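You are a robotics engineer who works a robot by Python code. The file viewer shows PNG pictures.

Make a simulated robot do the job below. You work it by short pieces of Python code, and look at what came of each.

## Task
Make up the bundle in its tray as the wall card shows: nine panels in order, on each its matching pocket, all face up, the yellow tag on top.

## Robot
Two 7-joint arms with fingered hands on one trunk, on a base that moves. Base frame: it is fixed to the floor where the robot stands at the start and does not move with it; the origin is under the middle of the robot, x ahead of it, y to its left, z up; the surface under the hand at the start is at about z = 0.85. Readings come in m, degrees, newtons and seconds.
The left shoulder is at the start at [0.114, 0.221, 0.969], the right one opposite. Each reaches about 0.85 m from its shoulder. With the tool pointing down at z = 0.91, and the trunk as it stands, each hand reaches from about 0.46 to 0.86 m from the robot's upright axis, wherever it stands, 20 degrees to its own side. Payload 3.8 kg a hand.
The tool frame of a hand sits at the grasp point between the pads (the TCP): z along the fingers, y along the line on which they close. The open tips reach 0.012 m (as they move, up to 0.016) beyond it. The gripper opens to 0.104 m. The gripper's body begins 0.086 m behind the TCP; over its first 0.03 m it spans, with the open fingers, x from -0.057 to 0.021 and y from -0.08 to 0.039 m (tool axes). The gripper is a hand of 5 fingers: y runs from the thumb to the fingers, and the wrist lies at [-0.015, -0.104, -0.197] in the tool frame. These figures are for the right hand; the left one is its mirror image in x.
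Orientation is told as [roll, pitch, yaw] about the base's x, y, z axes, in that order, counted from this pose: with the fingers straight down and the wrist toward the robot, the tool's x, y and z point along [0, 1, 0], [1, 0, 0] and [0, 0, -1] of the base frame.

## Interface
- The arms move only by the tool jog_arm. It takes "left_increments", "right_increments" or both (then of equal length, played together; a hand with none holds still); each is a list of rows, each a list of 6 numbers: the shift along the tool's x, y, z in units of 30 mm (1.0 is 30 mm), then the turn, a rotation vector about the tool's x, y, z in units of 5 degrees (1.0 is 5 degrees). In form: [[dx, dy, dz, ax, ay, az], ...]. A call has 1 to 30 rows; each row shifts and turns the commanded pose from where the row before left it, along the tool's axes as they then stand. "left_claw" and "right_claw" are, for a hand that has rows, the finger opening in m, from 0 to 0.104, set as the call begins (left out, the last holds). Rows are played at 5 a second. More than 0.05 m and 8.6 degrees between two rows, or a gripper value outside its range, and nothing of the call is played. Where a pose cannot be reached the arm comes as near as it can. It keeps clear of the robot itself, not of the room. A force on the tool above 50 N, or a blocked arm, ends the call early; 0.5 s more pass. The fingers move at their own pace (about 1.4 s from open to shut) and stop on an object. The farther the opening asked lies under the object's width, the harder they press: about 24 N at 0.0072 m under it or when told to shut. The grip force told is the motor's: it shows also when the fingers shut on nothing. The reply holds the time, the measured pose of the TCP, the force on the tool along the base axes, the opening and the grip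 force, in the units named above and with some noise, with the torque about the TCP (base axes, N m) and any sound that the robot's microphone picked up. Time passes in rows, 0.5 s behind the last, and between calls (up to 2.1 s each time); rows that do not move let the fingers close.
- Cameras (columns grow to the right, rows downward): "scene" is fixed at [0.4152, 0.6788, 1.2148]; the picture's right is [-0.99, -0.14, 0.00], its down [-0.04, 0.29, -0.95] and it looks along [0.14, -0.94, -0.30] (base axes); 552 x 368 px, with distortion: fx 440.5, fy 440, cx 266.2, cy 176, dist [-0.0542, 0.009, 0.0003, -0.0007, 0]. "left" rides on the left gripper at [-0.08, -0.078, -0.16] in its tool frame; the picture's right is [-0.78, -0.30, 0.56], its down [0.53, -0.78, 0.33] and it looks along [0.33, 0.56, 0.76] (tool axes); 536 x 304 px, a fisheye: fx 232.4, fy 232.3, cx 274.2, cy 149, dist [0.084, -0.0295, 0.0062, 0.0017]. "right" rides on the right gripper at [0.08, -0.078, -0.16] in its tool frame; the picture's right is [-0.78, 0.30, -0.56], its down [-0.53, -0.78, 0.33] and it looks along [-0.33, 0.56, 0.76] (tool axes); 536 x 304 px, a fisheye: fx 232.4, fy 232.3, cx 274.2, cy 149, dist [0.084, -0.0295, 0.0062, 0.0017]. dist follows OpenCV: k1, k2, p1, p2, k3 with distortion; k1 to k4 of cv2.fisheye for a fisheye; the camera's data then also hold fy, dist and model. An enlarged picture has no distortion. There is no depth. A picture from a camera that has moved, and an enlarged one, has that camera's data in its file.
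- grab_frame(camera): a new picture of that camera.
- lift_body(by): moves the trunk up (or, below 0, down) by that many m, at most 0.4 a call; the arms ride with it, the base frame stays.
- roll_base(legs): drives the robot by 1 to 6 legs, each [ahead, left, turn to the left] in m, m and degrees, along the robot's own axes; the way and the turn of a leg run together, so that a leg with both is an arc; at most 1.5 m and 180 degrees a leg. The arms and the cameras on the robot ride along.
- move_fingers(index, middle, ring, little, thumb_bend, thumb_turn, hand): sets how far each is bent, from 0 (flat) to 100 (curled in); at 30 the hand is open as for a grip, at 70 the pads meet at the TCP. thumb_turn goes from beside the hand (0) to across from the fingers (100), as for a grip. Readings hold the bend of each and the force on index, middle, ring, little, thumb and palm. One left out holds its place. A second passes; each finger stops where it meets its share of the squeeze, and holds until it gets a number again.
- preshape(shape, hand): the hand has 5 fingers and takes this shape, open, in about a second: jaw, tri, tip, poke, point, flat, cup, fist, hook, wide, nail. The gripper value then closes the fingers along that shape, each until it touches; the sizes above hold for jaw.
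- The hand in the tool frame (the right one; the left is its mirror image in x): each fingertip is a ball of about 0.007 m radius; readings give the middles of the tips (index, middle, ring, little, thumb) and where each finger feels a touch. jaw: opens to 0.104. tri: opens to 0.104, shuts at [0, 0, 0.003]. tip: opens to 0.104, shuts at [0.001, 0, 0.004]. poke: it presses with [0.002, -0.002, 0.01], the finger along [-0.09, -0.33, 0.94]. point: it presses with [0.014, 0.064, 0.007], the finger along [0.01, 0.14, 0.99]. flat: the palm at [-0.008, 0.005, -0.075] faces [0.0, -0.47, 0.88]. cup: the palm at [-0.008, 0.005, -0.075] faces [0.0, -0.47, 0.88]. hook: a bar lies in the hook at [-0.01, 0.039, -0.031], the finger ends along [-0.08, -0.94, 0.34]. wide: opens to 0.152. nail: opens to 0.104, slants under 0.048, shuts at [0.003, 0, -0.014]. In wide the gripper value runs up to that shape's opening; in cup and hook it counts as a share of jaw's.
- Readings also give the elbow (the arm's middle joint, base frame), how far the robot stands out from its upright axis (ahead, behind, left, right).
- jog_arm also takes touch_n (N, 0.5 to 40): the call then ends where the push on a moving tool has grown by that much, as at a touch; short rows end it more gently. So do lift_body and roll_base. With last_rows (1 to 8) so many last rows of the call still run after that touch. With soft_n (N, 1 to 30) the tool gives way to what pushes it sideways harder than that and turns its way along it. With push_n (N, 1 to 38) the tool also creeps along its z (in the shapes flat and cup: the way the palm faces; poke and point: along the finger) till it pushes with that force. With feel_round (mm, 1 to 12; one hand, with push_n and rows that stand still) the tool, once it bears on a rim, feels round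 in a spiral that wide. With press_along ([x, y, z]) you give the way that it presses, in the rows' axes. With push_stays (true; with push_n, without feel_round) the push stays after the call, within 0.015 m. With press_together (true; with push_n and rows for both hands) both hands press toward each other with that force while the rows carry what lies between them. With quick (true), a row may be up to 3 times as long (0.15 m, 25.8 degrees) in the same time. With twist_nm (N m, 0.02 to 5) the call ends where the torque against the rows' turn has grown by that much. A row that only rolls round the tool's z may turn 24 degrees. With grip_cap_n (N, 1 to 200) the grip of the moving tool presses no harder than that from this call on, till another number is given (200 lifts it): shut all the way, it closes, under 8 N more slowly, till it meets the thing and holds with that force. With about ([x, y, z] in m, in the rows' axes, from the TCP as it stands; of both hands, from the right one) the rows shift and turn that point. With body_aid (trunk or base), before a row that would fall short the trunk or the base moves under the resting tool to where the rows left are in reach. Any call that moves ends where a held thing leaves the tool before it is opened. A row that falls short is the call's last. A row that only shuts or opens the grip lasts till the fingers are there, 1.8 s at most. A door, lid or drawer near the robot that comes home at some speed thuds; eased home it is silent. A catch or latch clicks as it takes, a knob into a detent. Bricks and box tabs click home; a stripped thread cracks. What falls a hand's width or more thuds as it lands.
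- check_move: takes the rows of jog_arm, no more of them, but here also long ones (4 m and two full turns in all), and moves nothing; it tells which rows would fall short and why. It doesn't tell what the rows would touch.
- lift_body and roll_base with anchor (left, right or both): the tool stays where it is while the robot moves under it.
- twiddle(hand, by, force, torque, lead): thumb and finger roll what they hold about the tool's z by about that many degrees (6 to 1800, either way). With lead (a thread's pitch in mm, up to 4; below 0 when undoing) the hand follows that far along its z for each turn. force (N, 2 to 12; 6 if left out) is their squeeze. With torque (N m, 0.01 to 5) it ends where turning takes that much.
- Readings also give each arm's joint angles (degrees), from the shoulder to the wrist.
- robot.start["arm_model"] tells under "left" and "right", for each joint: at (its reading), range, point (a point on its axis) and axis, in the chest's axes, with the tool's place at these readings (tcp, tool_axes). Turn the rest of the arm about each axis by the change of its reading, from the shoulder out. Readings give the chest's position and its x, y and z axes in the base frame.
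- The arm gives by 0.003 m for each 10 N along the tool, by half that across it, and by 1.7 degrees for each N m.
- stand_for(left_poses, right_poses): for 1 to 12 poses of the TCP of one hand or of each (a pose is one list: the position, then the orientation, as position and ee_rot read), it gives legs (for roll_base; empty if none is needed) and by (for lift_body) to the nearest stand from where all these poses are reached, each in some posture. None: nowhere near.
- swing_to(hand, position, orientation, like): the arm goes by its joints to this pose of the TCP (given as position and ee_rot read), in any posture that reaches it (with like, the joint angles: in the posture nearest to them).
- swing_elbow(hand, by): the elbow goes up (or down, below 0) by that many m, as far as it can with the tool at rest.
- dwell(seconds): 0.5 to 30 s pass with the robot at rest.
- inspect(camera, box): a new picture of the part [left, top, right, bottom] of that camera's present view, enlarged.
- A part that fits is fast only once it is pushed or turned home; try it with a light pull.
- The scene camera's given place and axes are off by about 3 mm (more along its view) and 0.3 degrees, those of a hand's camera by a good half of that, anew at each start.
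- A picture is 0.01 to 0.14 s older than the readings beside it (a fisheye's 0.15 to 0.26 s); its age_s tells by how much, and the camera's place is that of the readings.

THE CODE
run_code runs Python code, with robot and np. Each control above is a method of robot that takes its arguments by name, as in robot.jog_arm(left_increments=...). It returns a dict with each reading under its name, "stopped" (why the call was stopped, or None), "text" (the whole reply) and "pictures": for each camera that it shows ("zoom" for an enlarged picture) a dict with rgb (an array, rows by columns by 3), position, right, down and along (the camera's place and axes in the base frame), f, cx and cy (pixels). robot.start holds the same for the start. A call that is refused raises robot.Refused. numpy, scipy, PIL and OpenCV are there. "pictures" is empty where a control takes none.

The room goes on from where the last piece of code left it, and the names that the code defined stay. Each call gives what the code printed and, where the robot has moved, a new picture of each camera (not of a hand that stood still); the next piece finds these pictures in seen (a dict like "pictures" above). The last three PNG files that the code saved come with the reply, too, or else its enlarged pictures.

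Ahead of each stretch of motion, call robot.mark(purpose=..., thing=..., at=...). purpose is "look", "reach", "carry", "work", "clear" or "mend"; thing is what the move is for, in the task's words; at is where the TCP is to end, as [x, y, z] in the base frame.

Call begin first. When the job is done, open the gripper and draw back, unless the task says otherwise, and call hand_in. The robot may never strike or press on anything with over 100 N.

Request:
begin()

```text
The code runs in /workdir/runs/start0.
t: 0.0
left_position: [0.5545, -0.0321, 1.1753]
left_ee_rot: [0.0, -0.1, 0.0]
left_contact_force: [-0.6, -0.3, 0.7]
left_wrist_torque: [-0.01, 0.01, -0.01]
left_gripper_width: 0.1036
left_grasp_force: 0.0
left_shape: jaw
left_bend: [30.0, 30.0, 30.0, 30.0, 30.0, 97.0]
left_finger forces: [0.0, 0.0, 0.0, 0.1, 0.1, 0.0]
left_fingertips: [[-0.0062, 0.0579, 0.0029], [0.011, 0.0595, 0.0034], [0.0287, 0.0601, 0.0004], [0.0427, 0.0568, -0.0193], [0.0002, -0.0587, 0.0014]]
left_joint angles: [143.9, -0.5, -55.0, 55.6, 64.4, -115.2, 48.8]
left_elbow: [0.3526, 0.1933, 1.1378]
right_position: [0.3595, -0.4753, 1.1743]
right_ee_rot: [0.0, 0.2, 0.0]
right_contact_force: [0.1, -0.4, 0.3]
right_wrist_torque: [0.01, 0.04, 0.0]
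right_gripper_width: 0.1037
right_grasp_force: 0.1
right_shape: jaw
right_bend: [30.0, 30.0, 30.0, 30.0, 30.0, 97.0]
right_finger forces: [0.1, 0.0, 0.0, 0.1, 0.0, 0.1]
right_fingertips: [[0.0064, 0.0583, 0.0022], [-0.0105, 0.0586, 0.0044], [-0.0282, 0.0598, -0.0001], [-0.0432, 0.0563, -0.0188], [0.0002, -0.059, 0.0022]]
right_joint angles: [40.1, 108.8, 41.8, 82.6, 106.2, -113.4, 5.7]
right_elbow: [0.0976, -0.4893, 1.0815]
trunk travel left (down, up): [-0.075, 0.381]
robot x, y, heading: [-0.0001, 0.0003, 0.0]
stands out: [0.631, 0.316, 0.3, 0.552]
chest position: [0.077, -0.0002, 0.984]
chest axes: [[0.9295, 0.0001, -0.3689], [0.0, 1.0, 0.0001], [0.3689, -0.0001, 0.9295]]
at 0 s; pictures: scene, right, left
```

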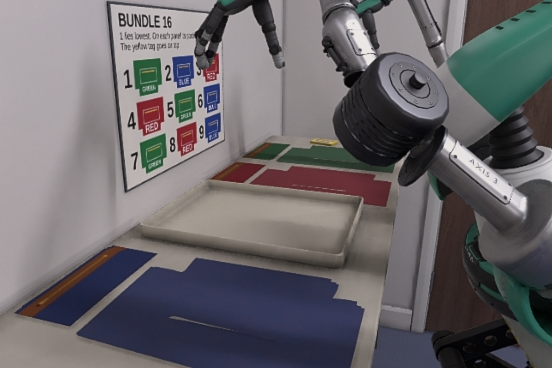

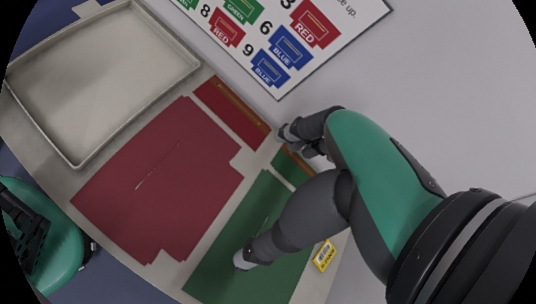

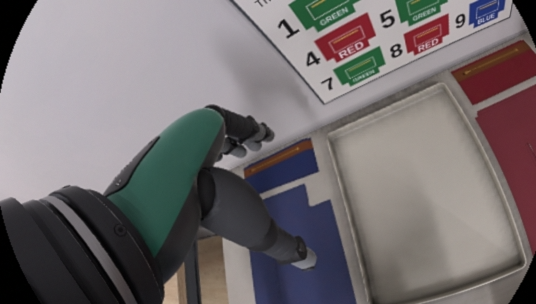

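```python
from PIL import Image
import cv2
print(robot.start.keys())
print(robot.start['arm_model'])
for k,p in robot.start['pictures'].items():
    print(k,{a:b for a,b in p.items() if a!='rgb'})
r=robot.inspect(camera='scene',box=[95,0,245,200])
print({a:b for a,b in r['pictures']['zoom'].items() if a!='rgb'}, r['pictures']['zoom']['rgb'].shape)
Image.fromarray(r['pictures']['zoom']['rgb']).save('a.png')
r=robot.inspect(camera='scene',box=[0,230,380,368])
Image.fromarray(r['pictures']['zoom']['rgb']).save('b.png')
r=robot.inspect(camera='scene',box=[200,120,400,220])
Image.fromarray(r['pictures']['zoom']['rgb']).save('c.png')
```

```text
dict_keys(['stopped', 'text', 't', 'left_position', 'left_ee_rot', 'left_contact_force', 'left_wrist_torque', 'left_gripper_width', 'left_grasp_force', 'left_shape', 'left_bend', 'left_finger forces', 'left_fingertips', 'left_joint angles', 'left_elbow', 'right_position', 'right_ee_rot', 'right_contact_force', 'right_wrist_torque', 'right_gripper_width', 'right_grasp_force', 'right_shape', 'right_bend', 'right_finger forces', 'right_fingertips', 'right_joint angles', 'right_elbow', 'trunk travel left (down, up)', 'robot x, y, heading', 'stands out', 'chest position', 'chest axes', 'pictures', 'arm_model'])
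{'left': {'at': [143.86, -0.47, -55.05, 55.64, 64.41, -115.17, 48.82], 'range': [[-66.0, 170.0], [-23.0, 147.0], [-147.0, 147.0], [2.0, 144.0], [-164.0, 164.0], [-115.0, 115.0], [-172.0, 172.0]], 'point': [[0.0396, 0.1522, 0.0001], [0.0396, 0.2212, 0.0001], [0.0913, 0.2205, 0.0709], [0.1979, 0.1946, 0.2458], [0.2146, 0.1366, 0.3367], [0.2029, -0.0153, 0.4995], [0.2499, -0.0153, 0.4709]], 'axis': [[0.0, -1.0, 0.0001], [-0.8078, 0.0001, 0.5895], [-0.5895, 0.0081, -0.8078], [0.6593, -0.5729, -0.4869], [0.0525, 0.6811, -0.7303], [-0.3917, -0.6587, -0.6424], [-0.8537, -0.0002, 0.5207]], 'slides': [False, False, False, False, False, False, False], 'tcp': [0.3727, -0.0302, 0.3547], 'tool_axes': [[-0.0004, 1.0, -0.0002], [0.9297, 0.0004, 0.3684], [0.3684, -0.0001, -0.9297]]}, 'right': {'at': [40.06, 108.77, 41.78, 82.61, 106.17, -113.4, 5.68], 'range': [[-66.0, 170.0], [-23.0, 147.0], [-147.0, 147.0], [2.0, 144.0], [-164.0, 164.0], [-115.0, 115.0], [-172.0, 172.0]], 'point': [[0.0396, -0.152, 0.0002], [0.0396, -0.221, 0.0002], [0.0214, -0.3039, 0.0218], [-0.0161, -0.4911, 0.1006], [-0.0084, -0.5101, 0.2077], [0.022, -0.4899, 0.4277], [0.069, -0.4899, 0.3991]], 'axis': [[0.0, -1.0, 0.0001], [-0.7652, 0.0, -0.6438], [-0.2072, -0.9468, 0.2464], [-0.9644, 0.24, 0.1113], [0.1365, 0.0909, 0.9865], [0.0509, -0.9951, 0.0847], [0.8537, -0.0006, -0.5208]], 'slides': [False, False, False, False, False, False, False], 'tcp': [0.1918, -0.475, 0.2828], 'tool_axes': [[0.0006, 1.0, -0.0003], [0.9297, -0.0004, 0.3684], [0.3684, -0.0005, -0.9297]]}}
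scene {'position': array([0.4152, 0.6788, 1.2148]), 'right': array([-0.9898, -0.1425,  0.    ]), 'down': array([-0.0424,  0.2944, -0.9548]), 'along': array([ 0.1361, -0.945 , -0.2974]), 'f': 440.5, 'cx': 266.2, 'cy': 176.0, 'fy': 440.0, 'dist': array([-0.0542,  0.009 ,  0.0003, -0.0007,  0.    ]), 'model': 'radial', 'age_s': 0.042}
right {'position': array([ 0.2827, -0.395 ,  1.3337]), 'right': array([ 0.2961, -0.7761,  0.5568]), 'down': array([-0.7773, -0.5346, -0.3316]), 'along': array([ 0.555 , -0.3346, -0.7616]), 'f': 232.4, 'cx': 274.2, 'cy': 149.0, 'fy': 232.3, 'dist': array([ 0.084 , -0.0295,  0.0062,  0.0017]), 'model': 'fisheye', 'age_s': 0.18}
left {'position': array([ 0.4762, -0.1109,  1.3368]), 'right': array([-0.295 , -0.7764, -0.557 ]), 'down': array([-0.777 ,  0.5341, -0.3331]), 'along': array([ 0.5561,  0.3345, -0.7608]), 'f': 232.4, 'cx': 274.2, 'cy': 149.0, 'fy': 232.3, 'dist': array([ 0.084 , -0.0295,  0.0062,  0.0017]), 'model': 'fisheye', 'age_s': 0.192}
{'position': array([0.4152, 0.6788, 1.2148]), 'right': array([-0.9898, -0.1425,  0.    ]), 'down': array([-0.0424,  0.2944, -0.9548]), 'along': array([ 0.1361, -0.945 , -0.2974]), 'f': 806.5, 'cx': 454.6, 'cy': 327.9, 'age_s': 0.042} (372, 552, 3)
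at 0 s; pictures: a.png, b.png, c.png
```

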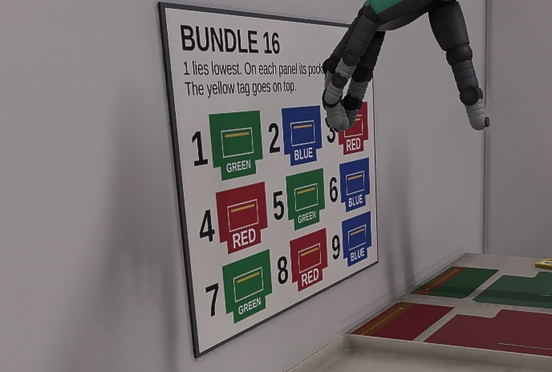

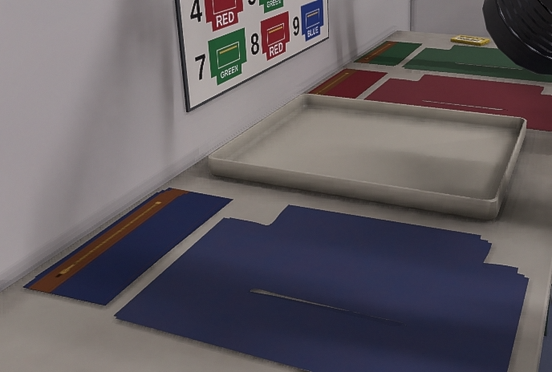

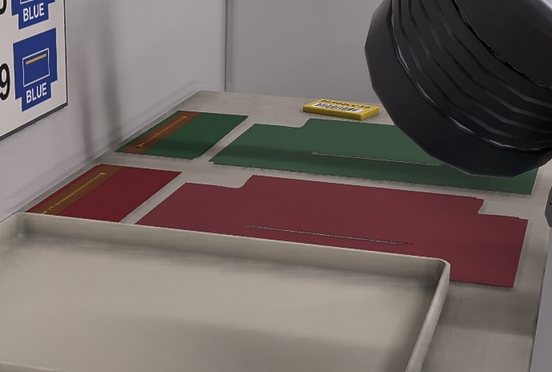

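```python
def sv(r,n): 
    p=r['pictures']['zoom']; Image.fromarray(p['rgb']).save(n); return p
z1=sv(robot.inspect(camera='right',box=[150,0,400,110]),'a.png')
z2=sv(robot.inspect(camera='right',box=[60,60,290,280]),'b.png')
z3=sv(robot.inspect(camera='left',box=[220,120,380,304]),'c.png')
```

```text
at 0 s; pictures: a.png, b.png, c.png
```

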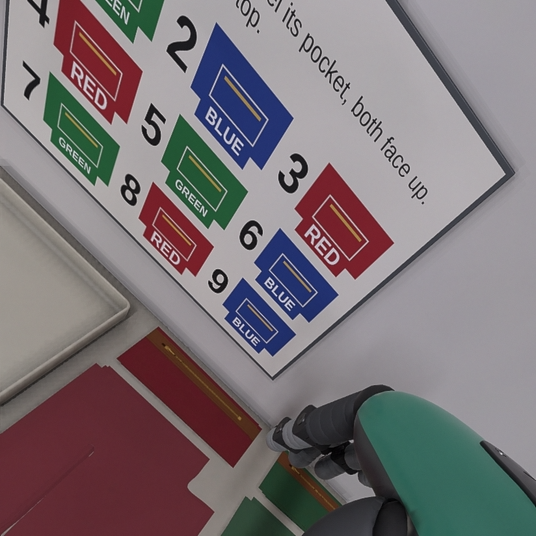

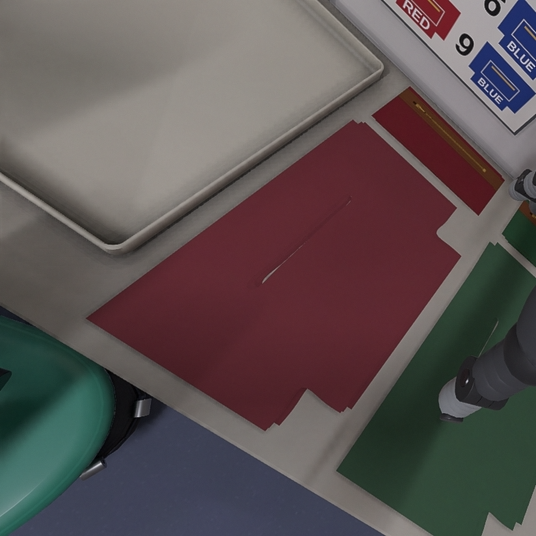

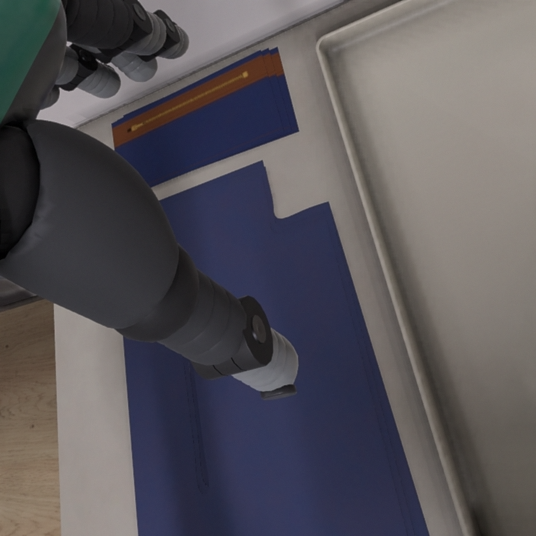

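```python
def project(p,P):
    P=np.asarray(P,float); d=P-p['position']
    x=d@p['right']; y=d@p['down']; z=d@p['along']
    m=p.get('model'); f=p['f']; fy=p.get('fy',f)
    if m=='fisheye':
        r=np.hypot(x,y); th=np.arctan2(r,z); k=p['dist']
        td=th*(1+k[0]*th**2+k[1]*th**4+k[2]*th**6+k[3]*th**8)
        s=td/np.maximum(r,1e-9); u=x*s; v=y*s; ok=th<1.5
    else:
        u=x/z; v=y/z; ok=z>0.01
        if m=='radial':
            k1,k2,p1,p2,k3=p['dist']; r2=u*u+v*v; ok=ok&(r2<1.5)
            c=1+k1*r2+k2*r2**2+k3*r2**3
            u,v=u*c+2*p1*u*v+p2*(r2+2*u*u), v*c+p1*(r2+2*v*v)+2*p2*u*v
    U=np.where(ok,f*u+p['cx'],-1e4); V=np.where(ok,fy*v+p['cy'],-1e4)
    return np.stack([U,V],-1)
def ray(p,u,v):
    f=p['f']; fy=p.get('fy',f); m=p.get('model')
    K=np.array([[f,0,p['cx']],[0,fy,p['cy']],[0,0,1]])
    pt=np.array([[[u,v]]],float)
    if m=='fisheye': a=cv2.fisheye.undistortPoints(pt,K,np.array(p['dist'],float))[0,0]
    elif m=='radial': a=cv2.undistortPoints(pt,K,np.array(p['dist'],float))[0,0]
    else: a=((u-p['cx'])/f,(v-p['cy'])/fy)
    d=a[0]*p['right']+a[1]*p['down']+p['along']; return d/np.linalg.norm(d)
def hit(p,u,v,z=0.85):
    d=ray(p,u,v); return p['position']+d*(z-p['position'][2])/d[2]
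def tri(obs):
    A=np.zeros((3,3)); b=np.zeros(3)
    for p,u,v in obs:
        d=ray(p,u,v); M=np.eye(3)-np.outer(d,d); A+=M; b+=M@p['position']
    X=np.linalg.solve(A,b)
    return X,[float(np.linalg.norm(np.cross(X-p['position'],ray(p,u,v)))) for p,u,v in obs]
def ortho(p,xr,yr,z=0.85,res=0.001,grid=0.05,gain=1.0):
    xs=np.arange(xr[1],xr[0],-res); ys=np.arange(yr[1],yr[0],-res)
    X,Y=np.meshgrid(xs,ys,indexing='ij'); P=np.stack([X,Y,np.full_like(X,z)],-1)
    uv=project(p,P).astype(np.float32)
    im=cv2.remap(np.ascontiguousarray(p['rgb']),uv[...,0],uv[...,1],cv2.INTER_CUBIC)
    im=np.clip(im*float(gain),0,255).astype(np.uint8)
    if grid:
        ov=im.copy()
        for x in np.arange(np.ceil(xr[0]/grid)*grid,xr[1],grid):
            r=int(round((xr[1]-x)/res)); cv2.line(ov,(0,r),(im.shape[1],r),(255,255,0),1)
        for y in np.arange(np.ceil(yr[0]/grid)*grid,yr[1],grid):
            c=int(round((yr[1]-y)/res)); cv2.line(ov,(c,0),(c,im.shape[0]),(255,255,0),1)
        im=cv2.addWeighted(ov,0.25,im,0.75,0)
        for x in np.arange(np.ceil(xr[0]/grid)*grid,xr[1],grid):
            r=int(round((xr[1]-x)/res)); cv2.putText(im,'%.2f'%x,(2,r-2),0,0.4,(255,255,255),1)
        for y in np.arange(np.ceil(yr[0]/grid)*grid,yr[1],grid):
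            c=int(round((yr[1]-y)/res)); cv2.putText(im,'%.2f'%y,(c-14,12),0,0.35,(255,255,255),1)
    return im
def save(im,n): Image.fromarray(im).save(n)
S0=robot.start['pictures']
for k,n in zip(['scene','right','left'],'abc'):
    save(ortho(S0[k],(0.2,0.85),(-0.85,0.55),gain=1.3),n+'.png')
```

```text
at 0 s; pictures: a.png, b.png, c.png
```

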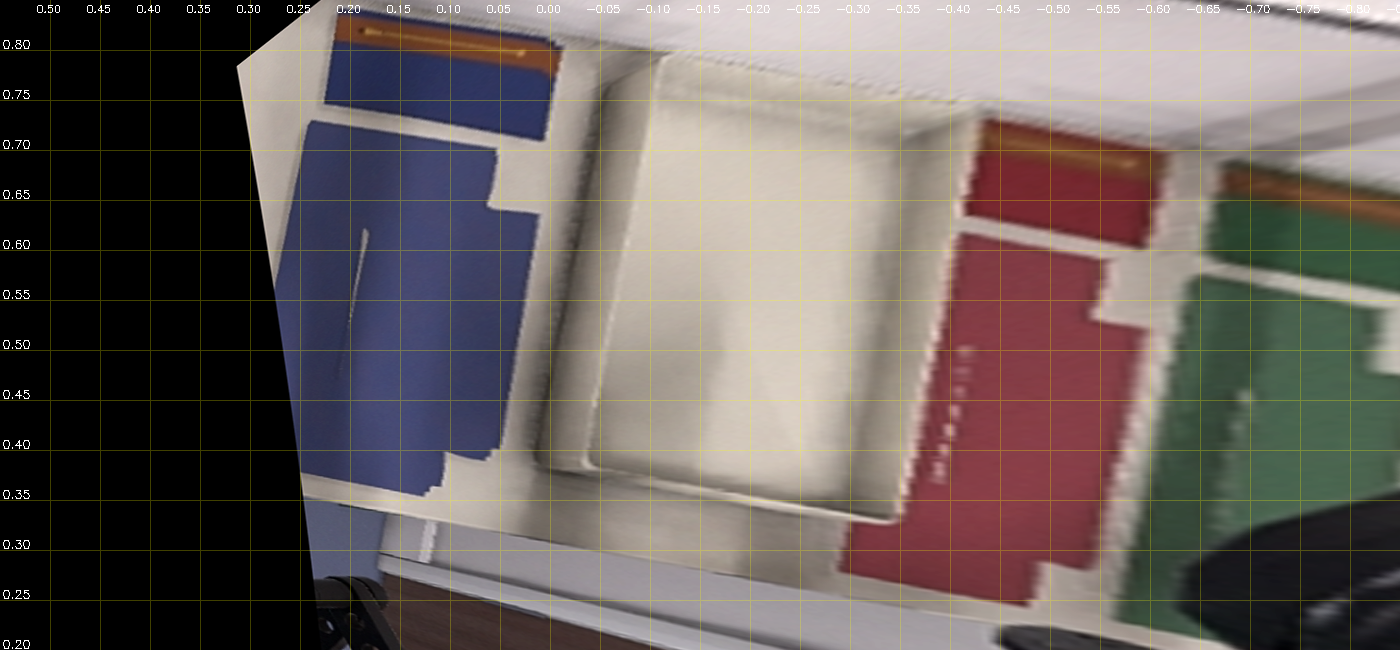

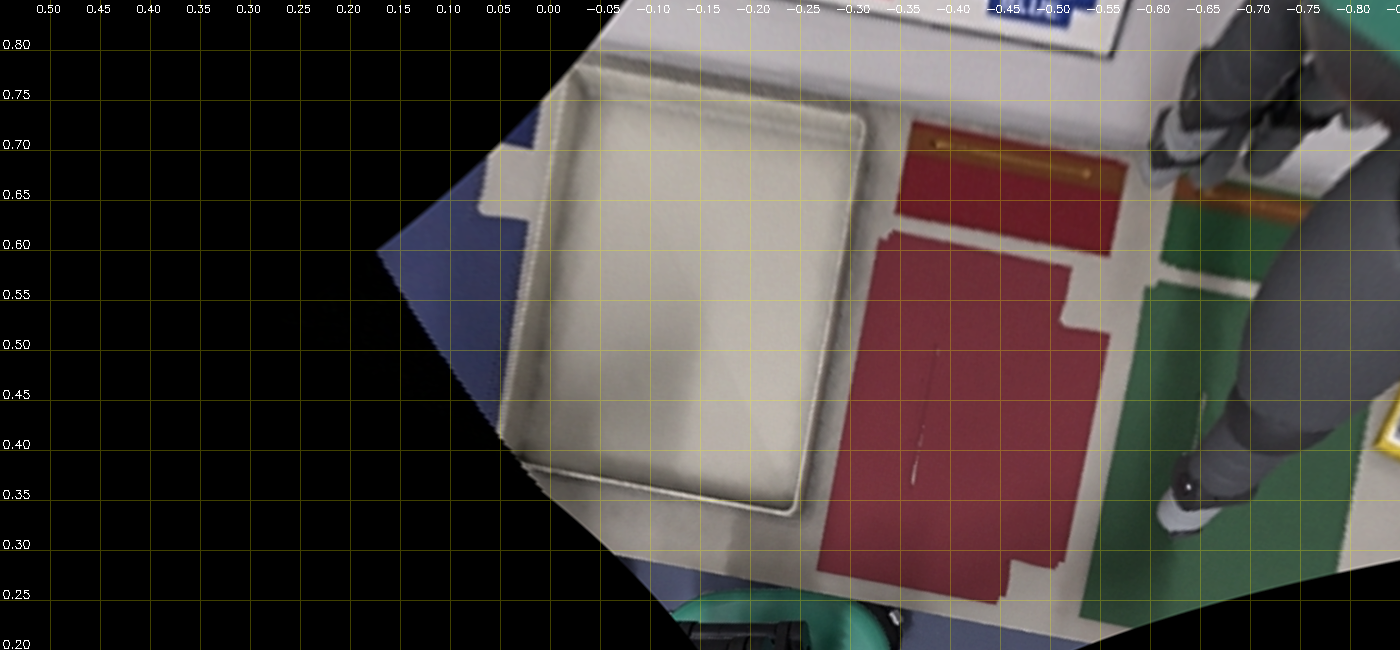

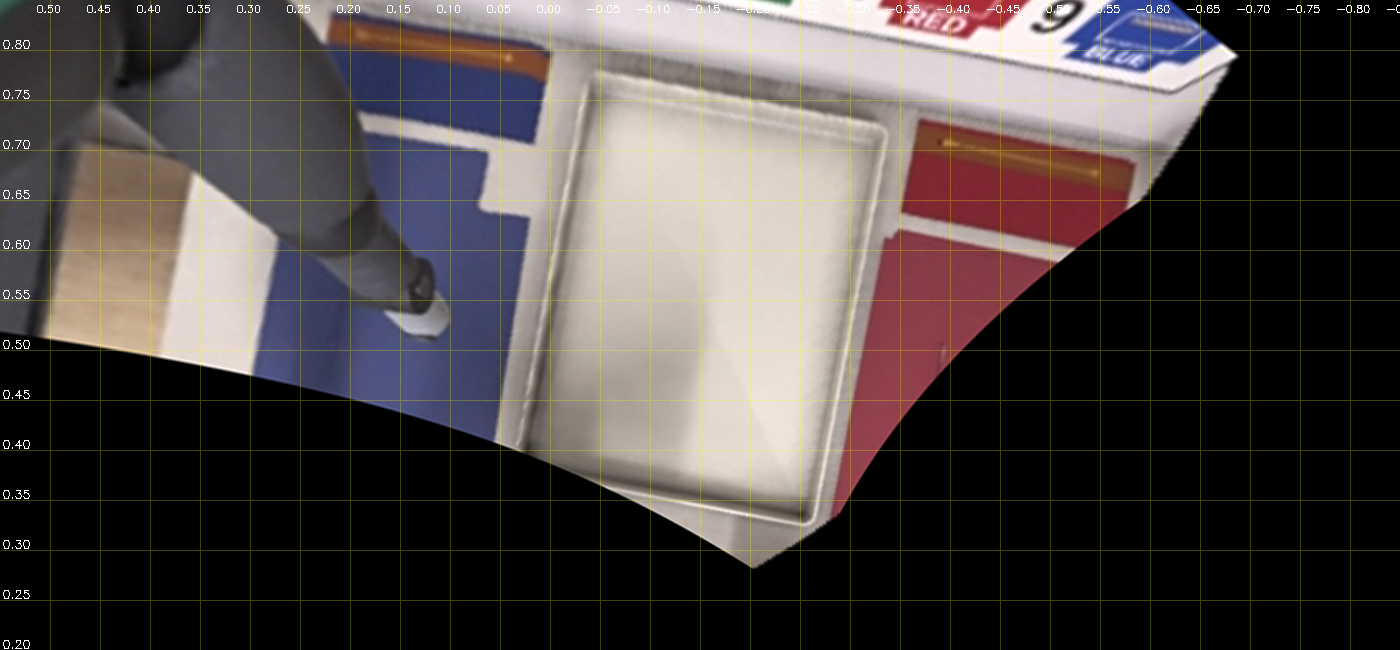

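```python
za=sv(robot.inspect(camera='scene',box=[290,262,380,322]),'a.png')
zb=sv(robot.inspect(camera='scene',box=[10,240,160,335]),'b.png')
zc=sv(robot.inspect(camera='scene',box=[285,125,375,185]),'c.png')
```

```text
at 0 s; pictures: a.png, b.png, c.png
```

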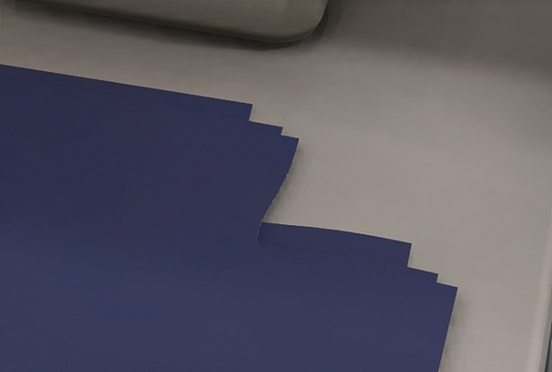

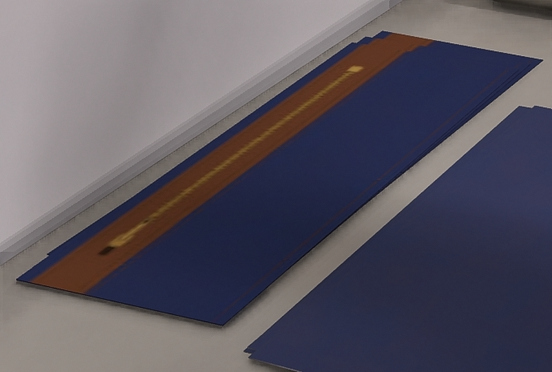

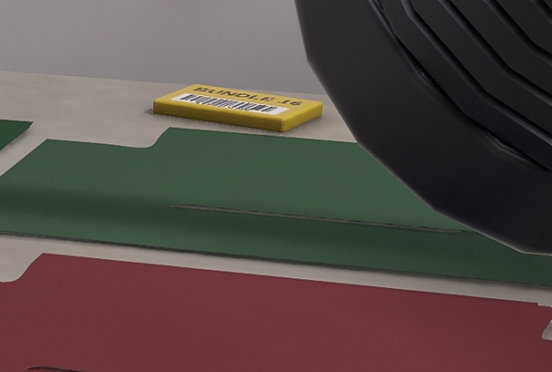

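```python
zd=sv(robot.inspect(camera='right',box=[170,140,350,304]),'a.png')
ze=sv(robot.inspect(camera='left',box=[270,0,400,100]),'b.png')
zf=sv(robot.inspect(camera='right',box=[185,65,285,160]),'c.png')
```

```text
at 0 s; pictures: a.png, b.png, c.png
```

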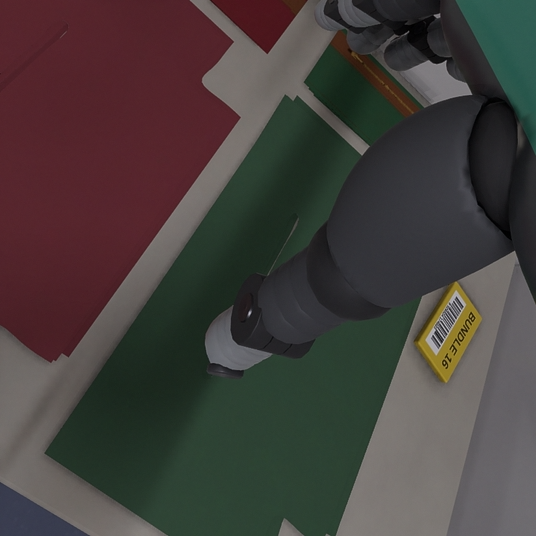

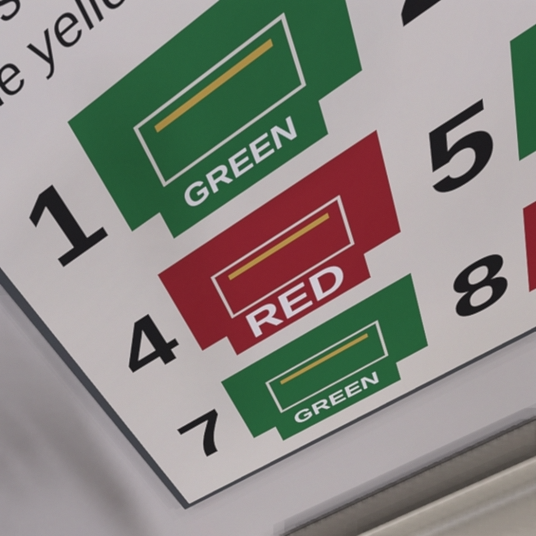

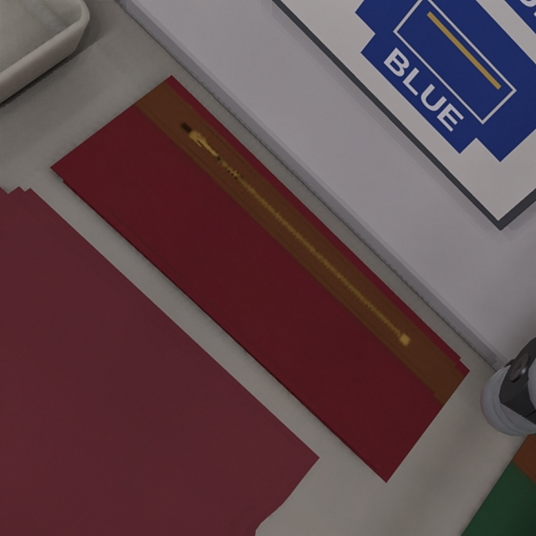

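```python
# blue pocket near-right corner: scene zb (543,61) ; left z3 (298,131)
print(tri([(zb,543,61),(z3,298,131)]))
print(tri([(zb,381,32),(z3,278,48)]))
# blue panel far right corner
print(tri([(zb,533,106),(z3,263,161)]))
# tag
print('tag',tri([(zc,153,101),(zd,457,283)]),tri([(zc,283,121),(zd,416,343)]),tri([(zc,322,102),(zd,446,382)]))
print('green tab corner',tri([(zc,169,128),(zd,430,275)]))
print('red corner',tri([(zc,44,254),(zd,240,116)]))
for uv in [(0,282),(200,397),(430,536)]:
    print('edge r',hit(z2,*uv))
for uv in [(0,486),(84,536)]:
    print('edge r',hit(zd,*uv))
for uv in [(516,268),(478,536)]:
    print('side wall',hit(zd,*uv))
for uv in [(0,265),(390,8)]:
    print('back wall',hit(zb,*uv))
for uv in [(130,15),(495,368)]:
    print('back wall',hit(zf,*uv))
for uv in [(394,190),(374,365)]:
    print('front edge',hit(S0['scene'],*uv))
TH=np.radians(-10.0)
def T2B(u,v,z): return np.array([u*np.cos(TH)-v*np.sin(TH),u*np.sin(TH)+v*np.cos(TH),z])
def B2T(P): return np.array([P[0]*np.cos(TH)+P[1]*np.sin(TH),-P[0]*np.sin(TH)+P[1]*np.cos(TH),P[2]])
def orthoT(p,ur,vr,z=0.85,res=0.001,grid=0.05,gain=1.3):
    q=dict(p)
    for k in ['position','right','down','along']: q[k]=B2T(p[k])
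    return ortho(q,ur,vr,z,res,grid,gain)
for k,n in zip(['scene','right','left'],'abc'):
    save(orthoT(S0[k],(0.25,0.85),(-0.9,0.55),gain=1.3),n+'.png')
```

```text
(array([0.70343931, 0.01570455, 0.85308324]), [0.0008390948648147264, 0.0008390948648146891])
(array([ 0.79629683, -0.00265585,  0.85232208]), [0.002550331008887502, 0.0025503310088872883])
(array([0.69306383, 0.05892365, 0.85347595]), [0.0009962600922217388, 0.0009962600922216512])
tag (array([ 0.47575796, -0.85265614,  0.86823295]), [0.0034141131915878206, 0.003414113191587888]) (array([ 0.40136952, -0.81122869,  0.86902385]), [0.0027931770608343766, 0.0027931770608343874]) (array([ 0.38013394, -0.85482536,  0.87120352]), [0.0019155011855247403, 0.0019155011855245562])
green tab corner (array([ 0.46771711, -0.81829776,  0.86200392]), [0.0001848475592092489, 0.00018484755920909982])
red corner (array([ 0.51479993, -0.5586931 ,  0.85838758]), [0.0019233721493055068, 0.0019233721493055345])
edge r [ 0.28198671 -0.20394163  0.85      ]
edge r [ 0.2535634  -0.38021759  0.85      ]
edge r [ 0.2034617 -0.6596512  0.85     ]
edge r [ 0.21039409 -0.51260614  0.85      ]
edge r [ 0.19816508 -0.57820141  0.85      ]
side wall [ 0.53299438 -0.95881369  0.85      ]
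side wall [ 0.27207423 -0.94515948  0.85      ]
back wall [0.85407619 0.20463056 0.85      ]
back wall [ 0.81117608 -0.03704245  0.85      ]
back wall [ 0.74606993 -0.33042019  0.85      ]
back wall [ 0.69804685 -0.59445008  0.85      ]
front edge [ 0.24396292 -0.40829032  0.85      ]
front edge [0.3497149  0.24270179 0.85      ]
at 0 s; pictures: a.png, b.png, c.png
```

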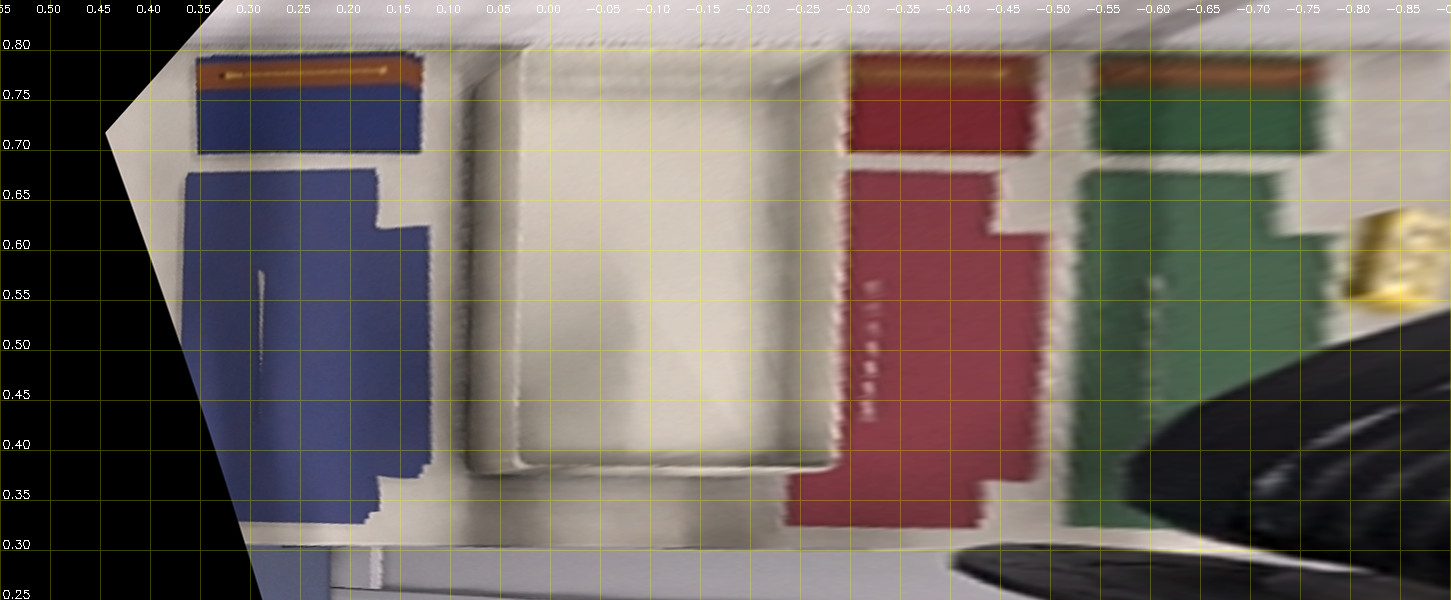

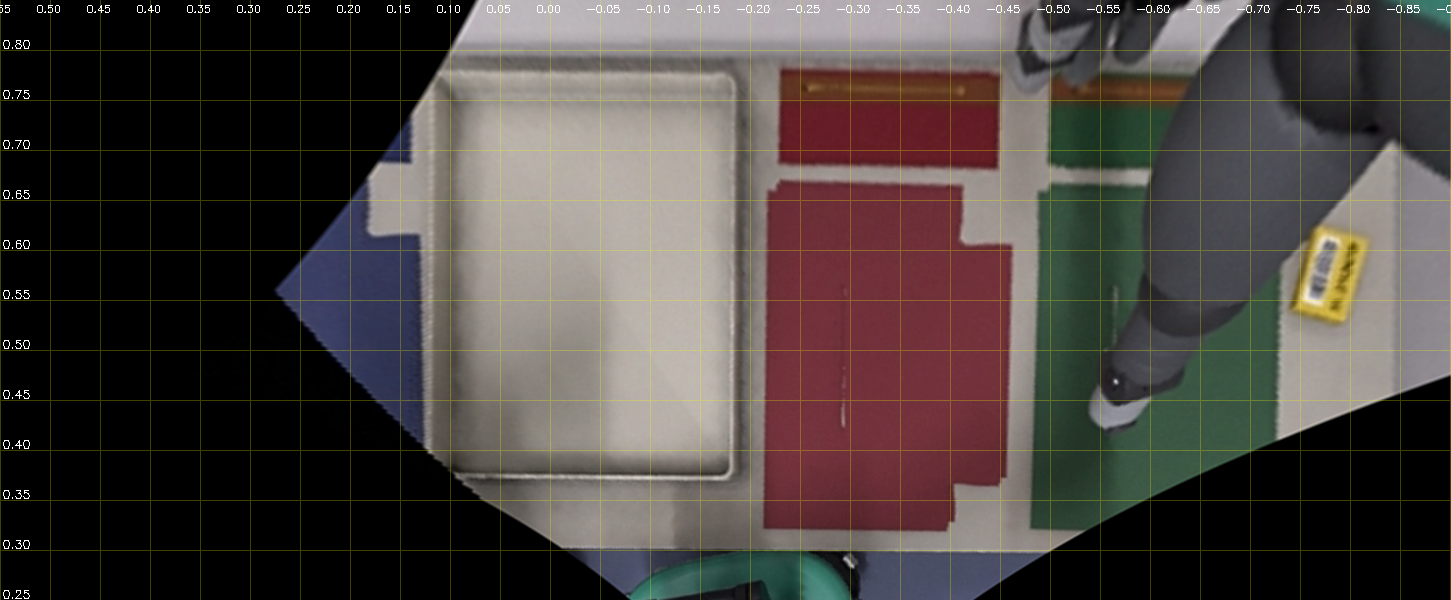

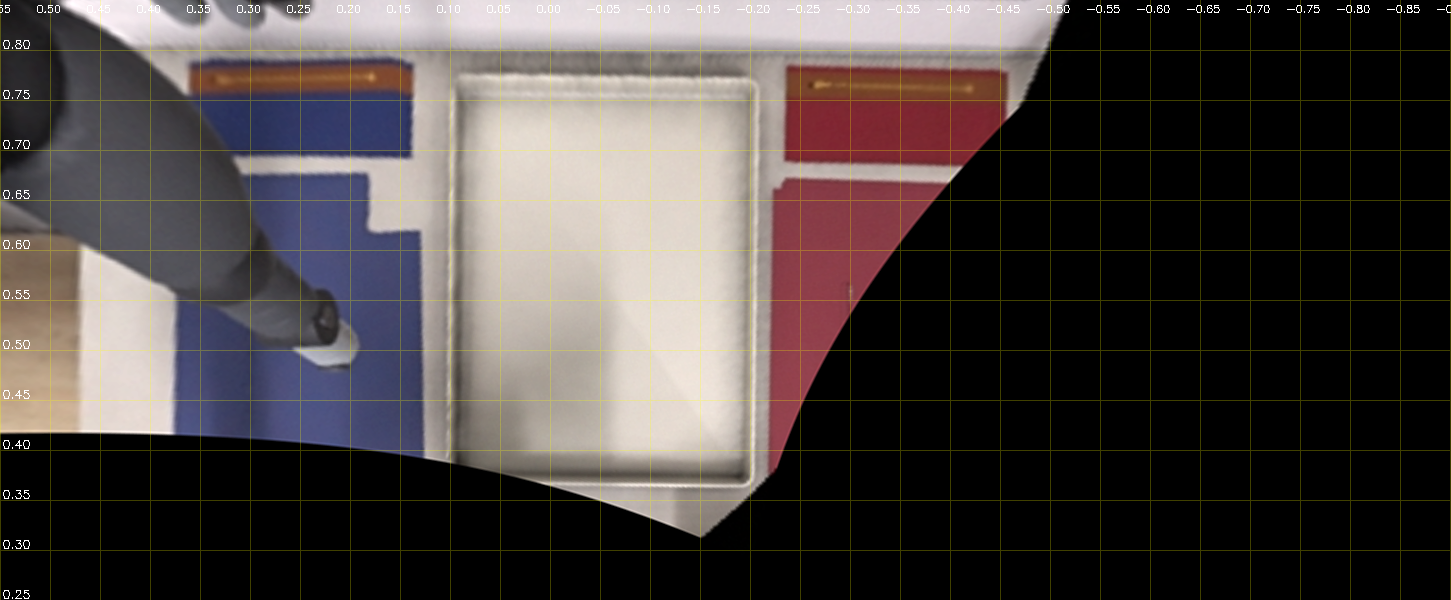

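```python
import time
from scipy.spatial.transform import Rotation as Rot, Slerp
TH=np.radians(-9.8); THD=-9.8
R0=np.array([[0,1,0],[1,0,0],[0,0,-1]],float)
def Rm(rpy): return Rot.from_euler('xyz',rpy,degrees=True).as_matrix()@R0
def rpy_of(R): return Rot.from_matrix(R@R0.T).as_euler('xyz',degrees=True)
def pose(u,v,z,yaw=0,pitch=0,roll=0): return list(T2B(u,v,z))+[roll,pitch,yaw+THD]
tests={'green far':('right',pose(0.635,-0.60,0.865)),'green up':('right',pose(0.45,-0.60,1.22)),'tray up':('right',pose(0.45,-0.04,1.22)),
'tray far':('right',pose(0.705,-0.04,0.865)),'gpocket':('right',pose(0.725,-0.61,0.865)),'pocket place':('right',pose(0.57,-0.02,0.87,90)),
'tag':('right',pose(0.565,-0.77,0.865,-20)),'blue far':('left',pose(0.64,0.255,0.865)),'tray up l':('left',pose(0.45,-0.04,1.22)),'bpocket':('left',pose(0.725,0.25,0.865,-90))}
for k,(h,p) in tests.items():
    r=robot.stand_for(**{h+'_poses':[p]}); print(k,r['text'])
r=robot.stand_for(right_poses=[p for h,p in tests.values() if h=='right'],left_poses=[p for h,p in tests.values() if h=='left']); print(r)
zt=sv(robot.inspect(camera='scene',box=[130,165,380,280]),'a.png')
zu=sv(robot.inspect(camera='left',box=[320,70,536,304]),'b.png')
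zv=sv(robot.inspect(camera='right',box=[0,0,210,180]),'c.png')
```

```text
green far legs: [[0.075, -0.075, 0.0]]
by: 0.0
green up legs: [[0.0, -0.075, 0.0]]
by: 0.2
tray up legs: []
by: 0.1
tray far legs: []
by: 0.0
gpocket legs: [[0.0, -0.225, 0.0]]
by: 0.0
pocket place legs: []
by: 0.0
tag legs: [[0.0, -0.15, 0.0]]
by: 0.0
blue far legs: []
by: 0.0
tray up l legs: []
by: 0.2
bpocket legs: [[0.225, 0.0, 0.0]]
by: 0.1
{'stopped': None, 'text': 'legs: [[0.15, -0.075, 0.0], [0.0, 0.0, -15.0]]\nby: 0.1', 'legs': [[0.15, -0.075, 0.0], [0.0, 0.0, -15.0]], 'by': 0.1, 'pictures': {}}
at 0 s; pictures: scene, a.png, b.png, c.png
```

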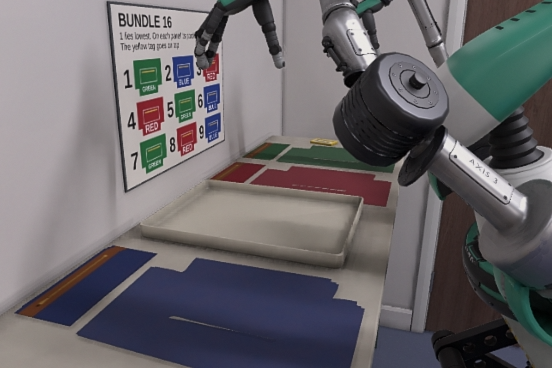

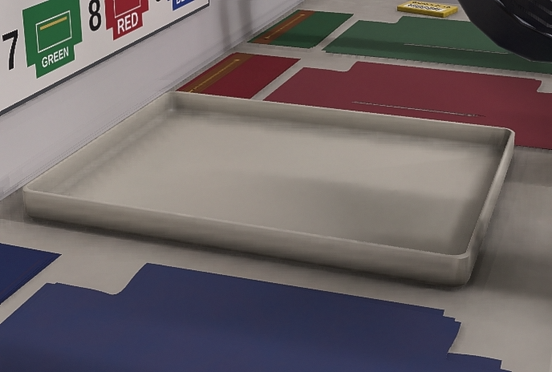

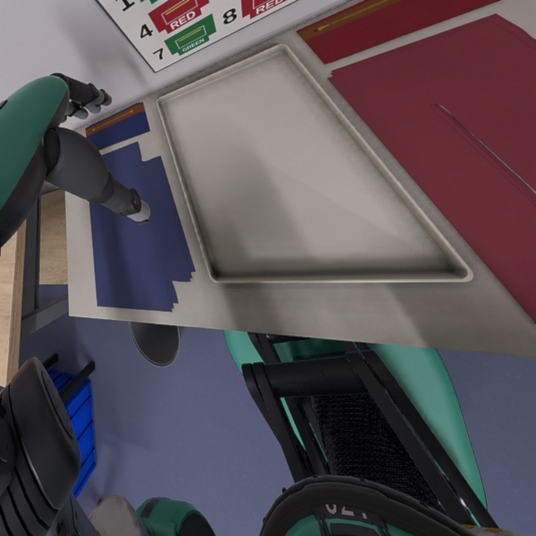

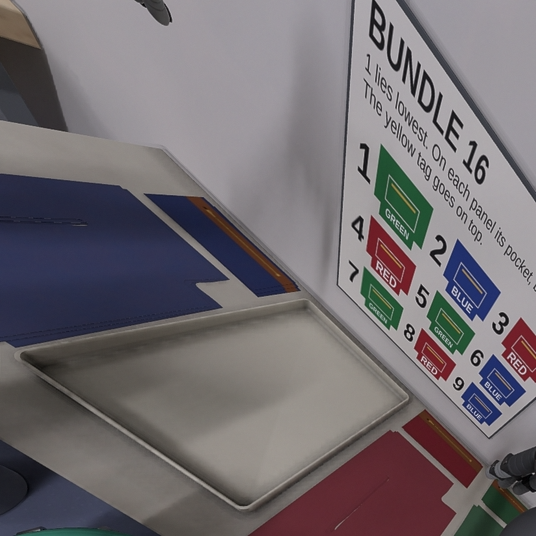

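```python
C={'far-left':[(zt,24,187),(zu,158,98),(zv,306,299)],'far-right':[(zt,171,92),(zu,283,44),(zv,411,398)],
'near-right':[(zt,513,129),(zu,471,279),(zv,246,509)],'near-left':[(zt,468,257),(zu,215,281),(zv,15,352)]}
for k,o in C.items():
    X,e=tri(o); print(k,B2T(X).round(4),np.round(e,4))
save(orthoT(zu,(0.25,0.85),(-0.3,0.5),z=0.875,res=0.0007),'a.png')
zw=sv(robot.inspect(camera='right',box=[0,130,140,304]),'b.png')
zx=sv(robot.inspect(camera='scene',box=[370,130,552,368]),'c.png')
```

```text
far-left [0.7537 0.0831 0.8811] [0.0034 0.0044 0.0061]
far-right [ 0.7501 -0.1987  0.8803] [0.0026 0.0021 0.0021]
near-right [ 0.3727 -0.1916  0.8817] [0.0017 0.003  0.0025]
near-left [0.3763 0.0877 0.8799] [0.0016 0.0015 0.002 ]
at 0 s; pictures: a.png, b.png, c.png
```

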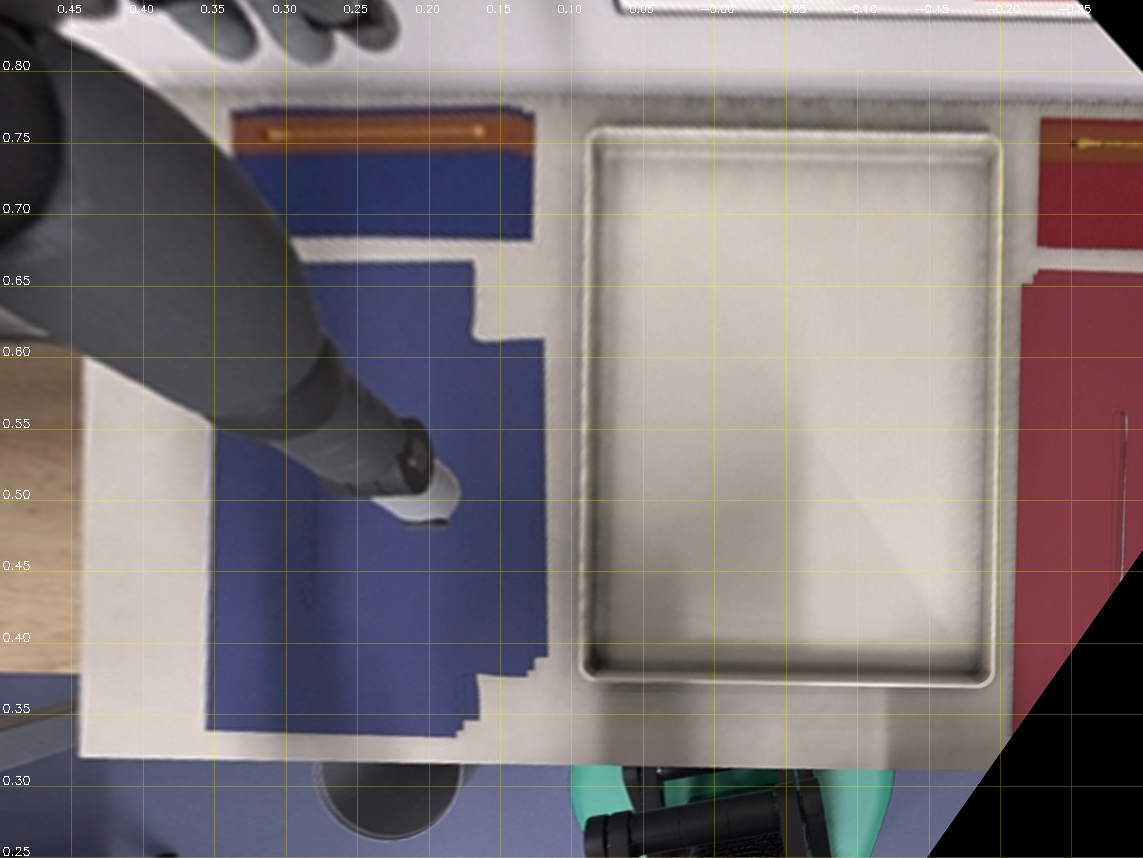

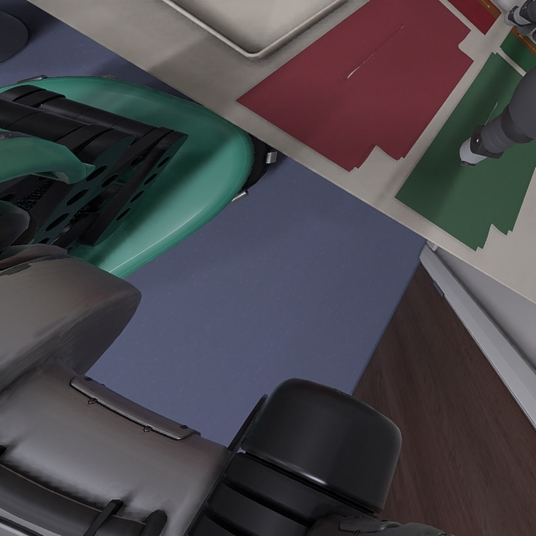

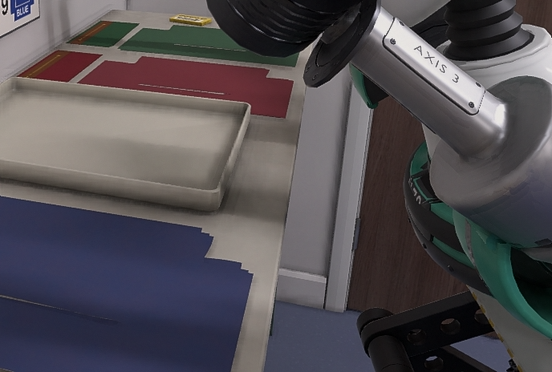

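```python
X,e=tri([(zu,155,337),(zw,-12,24)]); print('bin',B2T(X),e)
def brief(r,hands=('left','right')):
    print('t',r['t'],'stopped',r['stopped'])
    for h in hands:
        p=B2T(r[h+'_position']); e=r[h+'_ee_rot']
        print(h,'uvz',p.round(4),'rpy',[e[0],e[1],round(e[2]-THD,1)],'F',r[h+'_contact_force'],'w',r[h+'_gripper_width'],'g',r[h+'_grasp_force'],'ff',r[h+'_finger forces'],'elb',B2T(r[h+'_elbow']).round(2),'q',r[h+'_joint angles'])
    for l in r['text'].split('\n'):
        if ':' not in l or l.split(':')[0] not in robot.start: print('  >>',l)
robot.mark(purpose='reach',thing='green panel',at=list(T2B(0.635,-0.60,0.866)))
t0=time.time()
r=robot.lift_body(by=0.2,anchor='right'); brief(r); print(r['chest position'],r['chest axes'],r['stands out'],r['trunk travel left (down, up)'],time.time()-t0)
last=r
```

```text
bin [0.16274642 0.38725159 0.41519616] [0.08737075990822121, 0.08737075990822106]
t 3.6 stopped None
left uvz [0.553  0.0642 1.3746] rpy [0.1, -0.1, 9.8] F [-0.3, -0.3, 0.4] w 0.1036 g 0.1 ff [0.1, 0.0, 0.0, 0.0, 0.0, 0.0] elb [0.25 0.19 1.34] q [120.2, -11.2, -38.4, 37.6, 37.5, -108.9, 33.7]
right uvz [ 0.4361 -0.4075  1.1748] rpy [0.0, 0.2, 9.8] F [0.9, -0.2, 0.2] w 0.1037 g 0.1 ff [0.1, 0.0, 0.0, 0.0, 0.1, 0.0] elb [ 0.17 -0.47  1.09] q [20.0, 62.1, 41.0, 113.9, 71.3, -114.1, 4.9]
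[-0.0039, -0.0014, 1.2024] [[0.996, 0.0, -0.089], [0.0, 1.0, 0.0002], [0.089, -0.0002, 0.996]] [0.631, 0.316, 0.3, 0.552] [-0.275, 0.181] 7.712442636489868
at 4 s; pictures: scene, left
```

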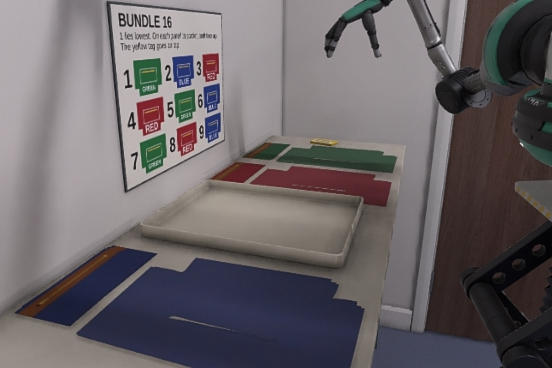

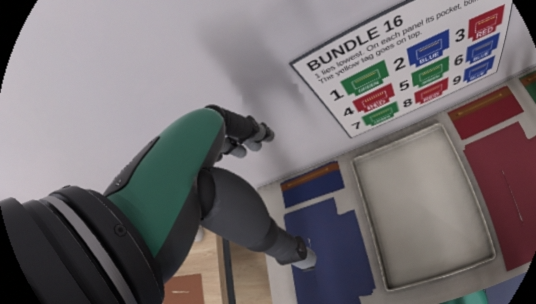

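```python
zy=sv(robot.inspect(camera='scene',box=[400,120,552,368]),'a.png')
zz=sv(robot.inspect(camera='left',box=[330,200,536,304]),'b.png')
zg=sv(robot.inspect(camera='scene',box=[235,125,410,215]),'c.png')
for z in (0.0,0.2,0.3,0.4): print(z,B2T(hit(zu,155,364,z)),B2T(hit(zu,131,330,z)),B2T(hit(zu,180,333,z)))
```

```text
0.0 [-0.16277053  0.73545984  0.        ] [-4.34940396e-02  8.51146013e-01 -2.22044605e-16] [-0.03884637  0.55904217  0.        ]
0.2 [-0.06538902  0.62120374  0.2       ] [0.03604239 0.71958198 0.2       ] [0.03999472 0.47118009 0.2       ]
0.3 [-0.01669827  0.56407568  0.3       ] [0.07581061 0.65379997 0.3       ] [0.07941527 0.42724905 0.3       ]
0.4 [0.03199248 0.50694763 0.4       ] [0.11557883 0.58801795 0.4       ] [0.11883581 0.38331801 0.4       ]
at 4 s; pictures: a.png, b.png, c.png
```

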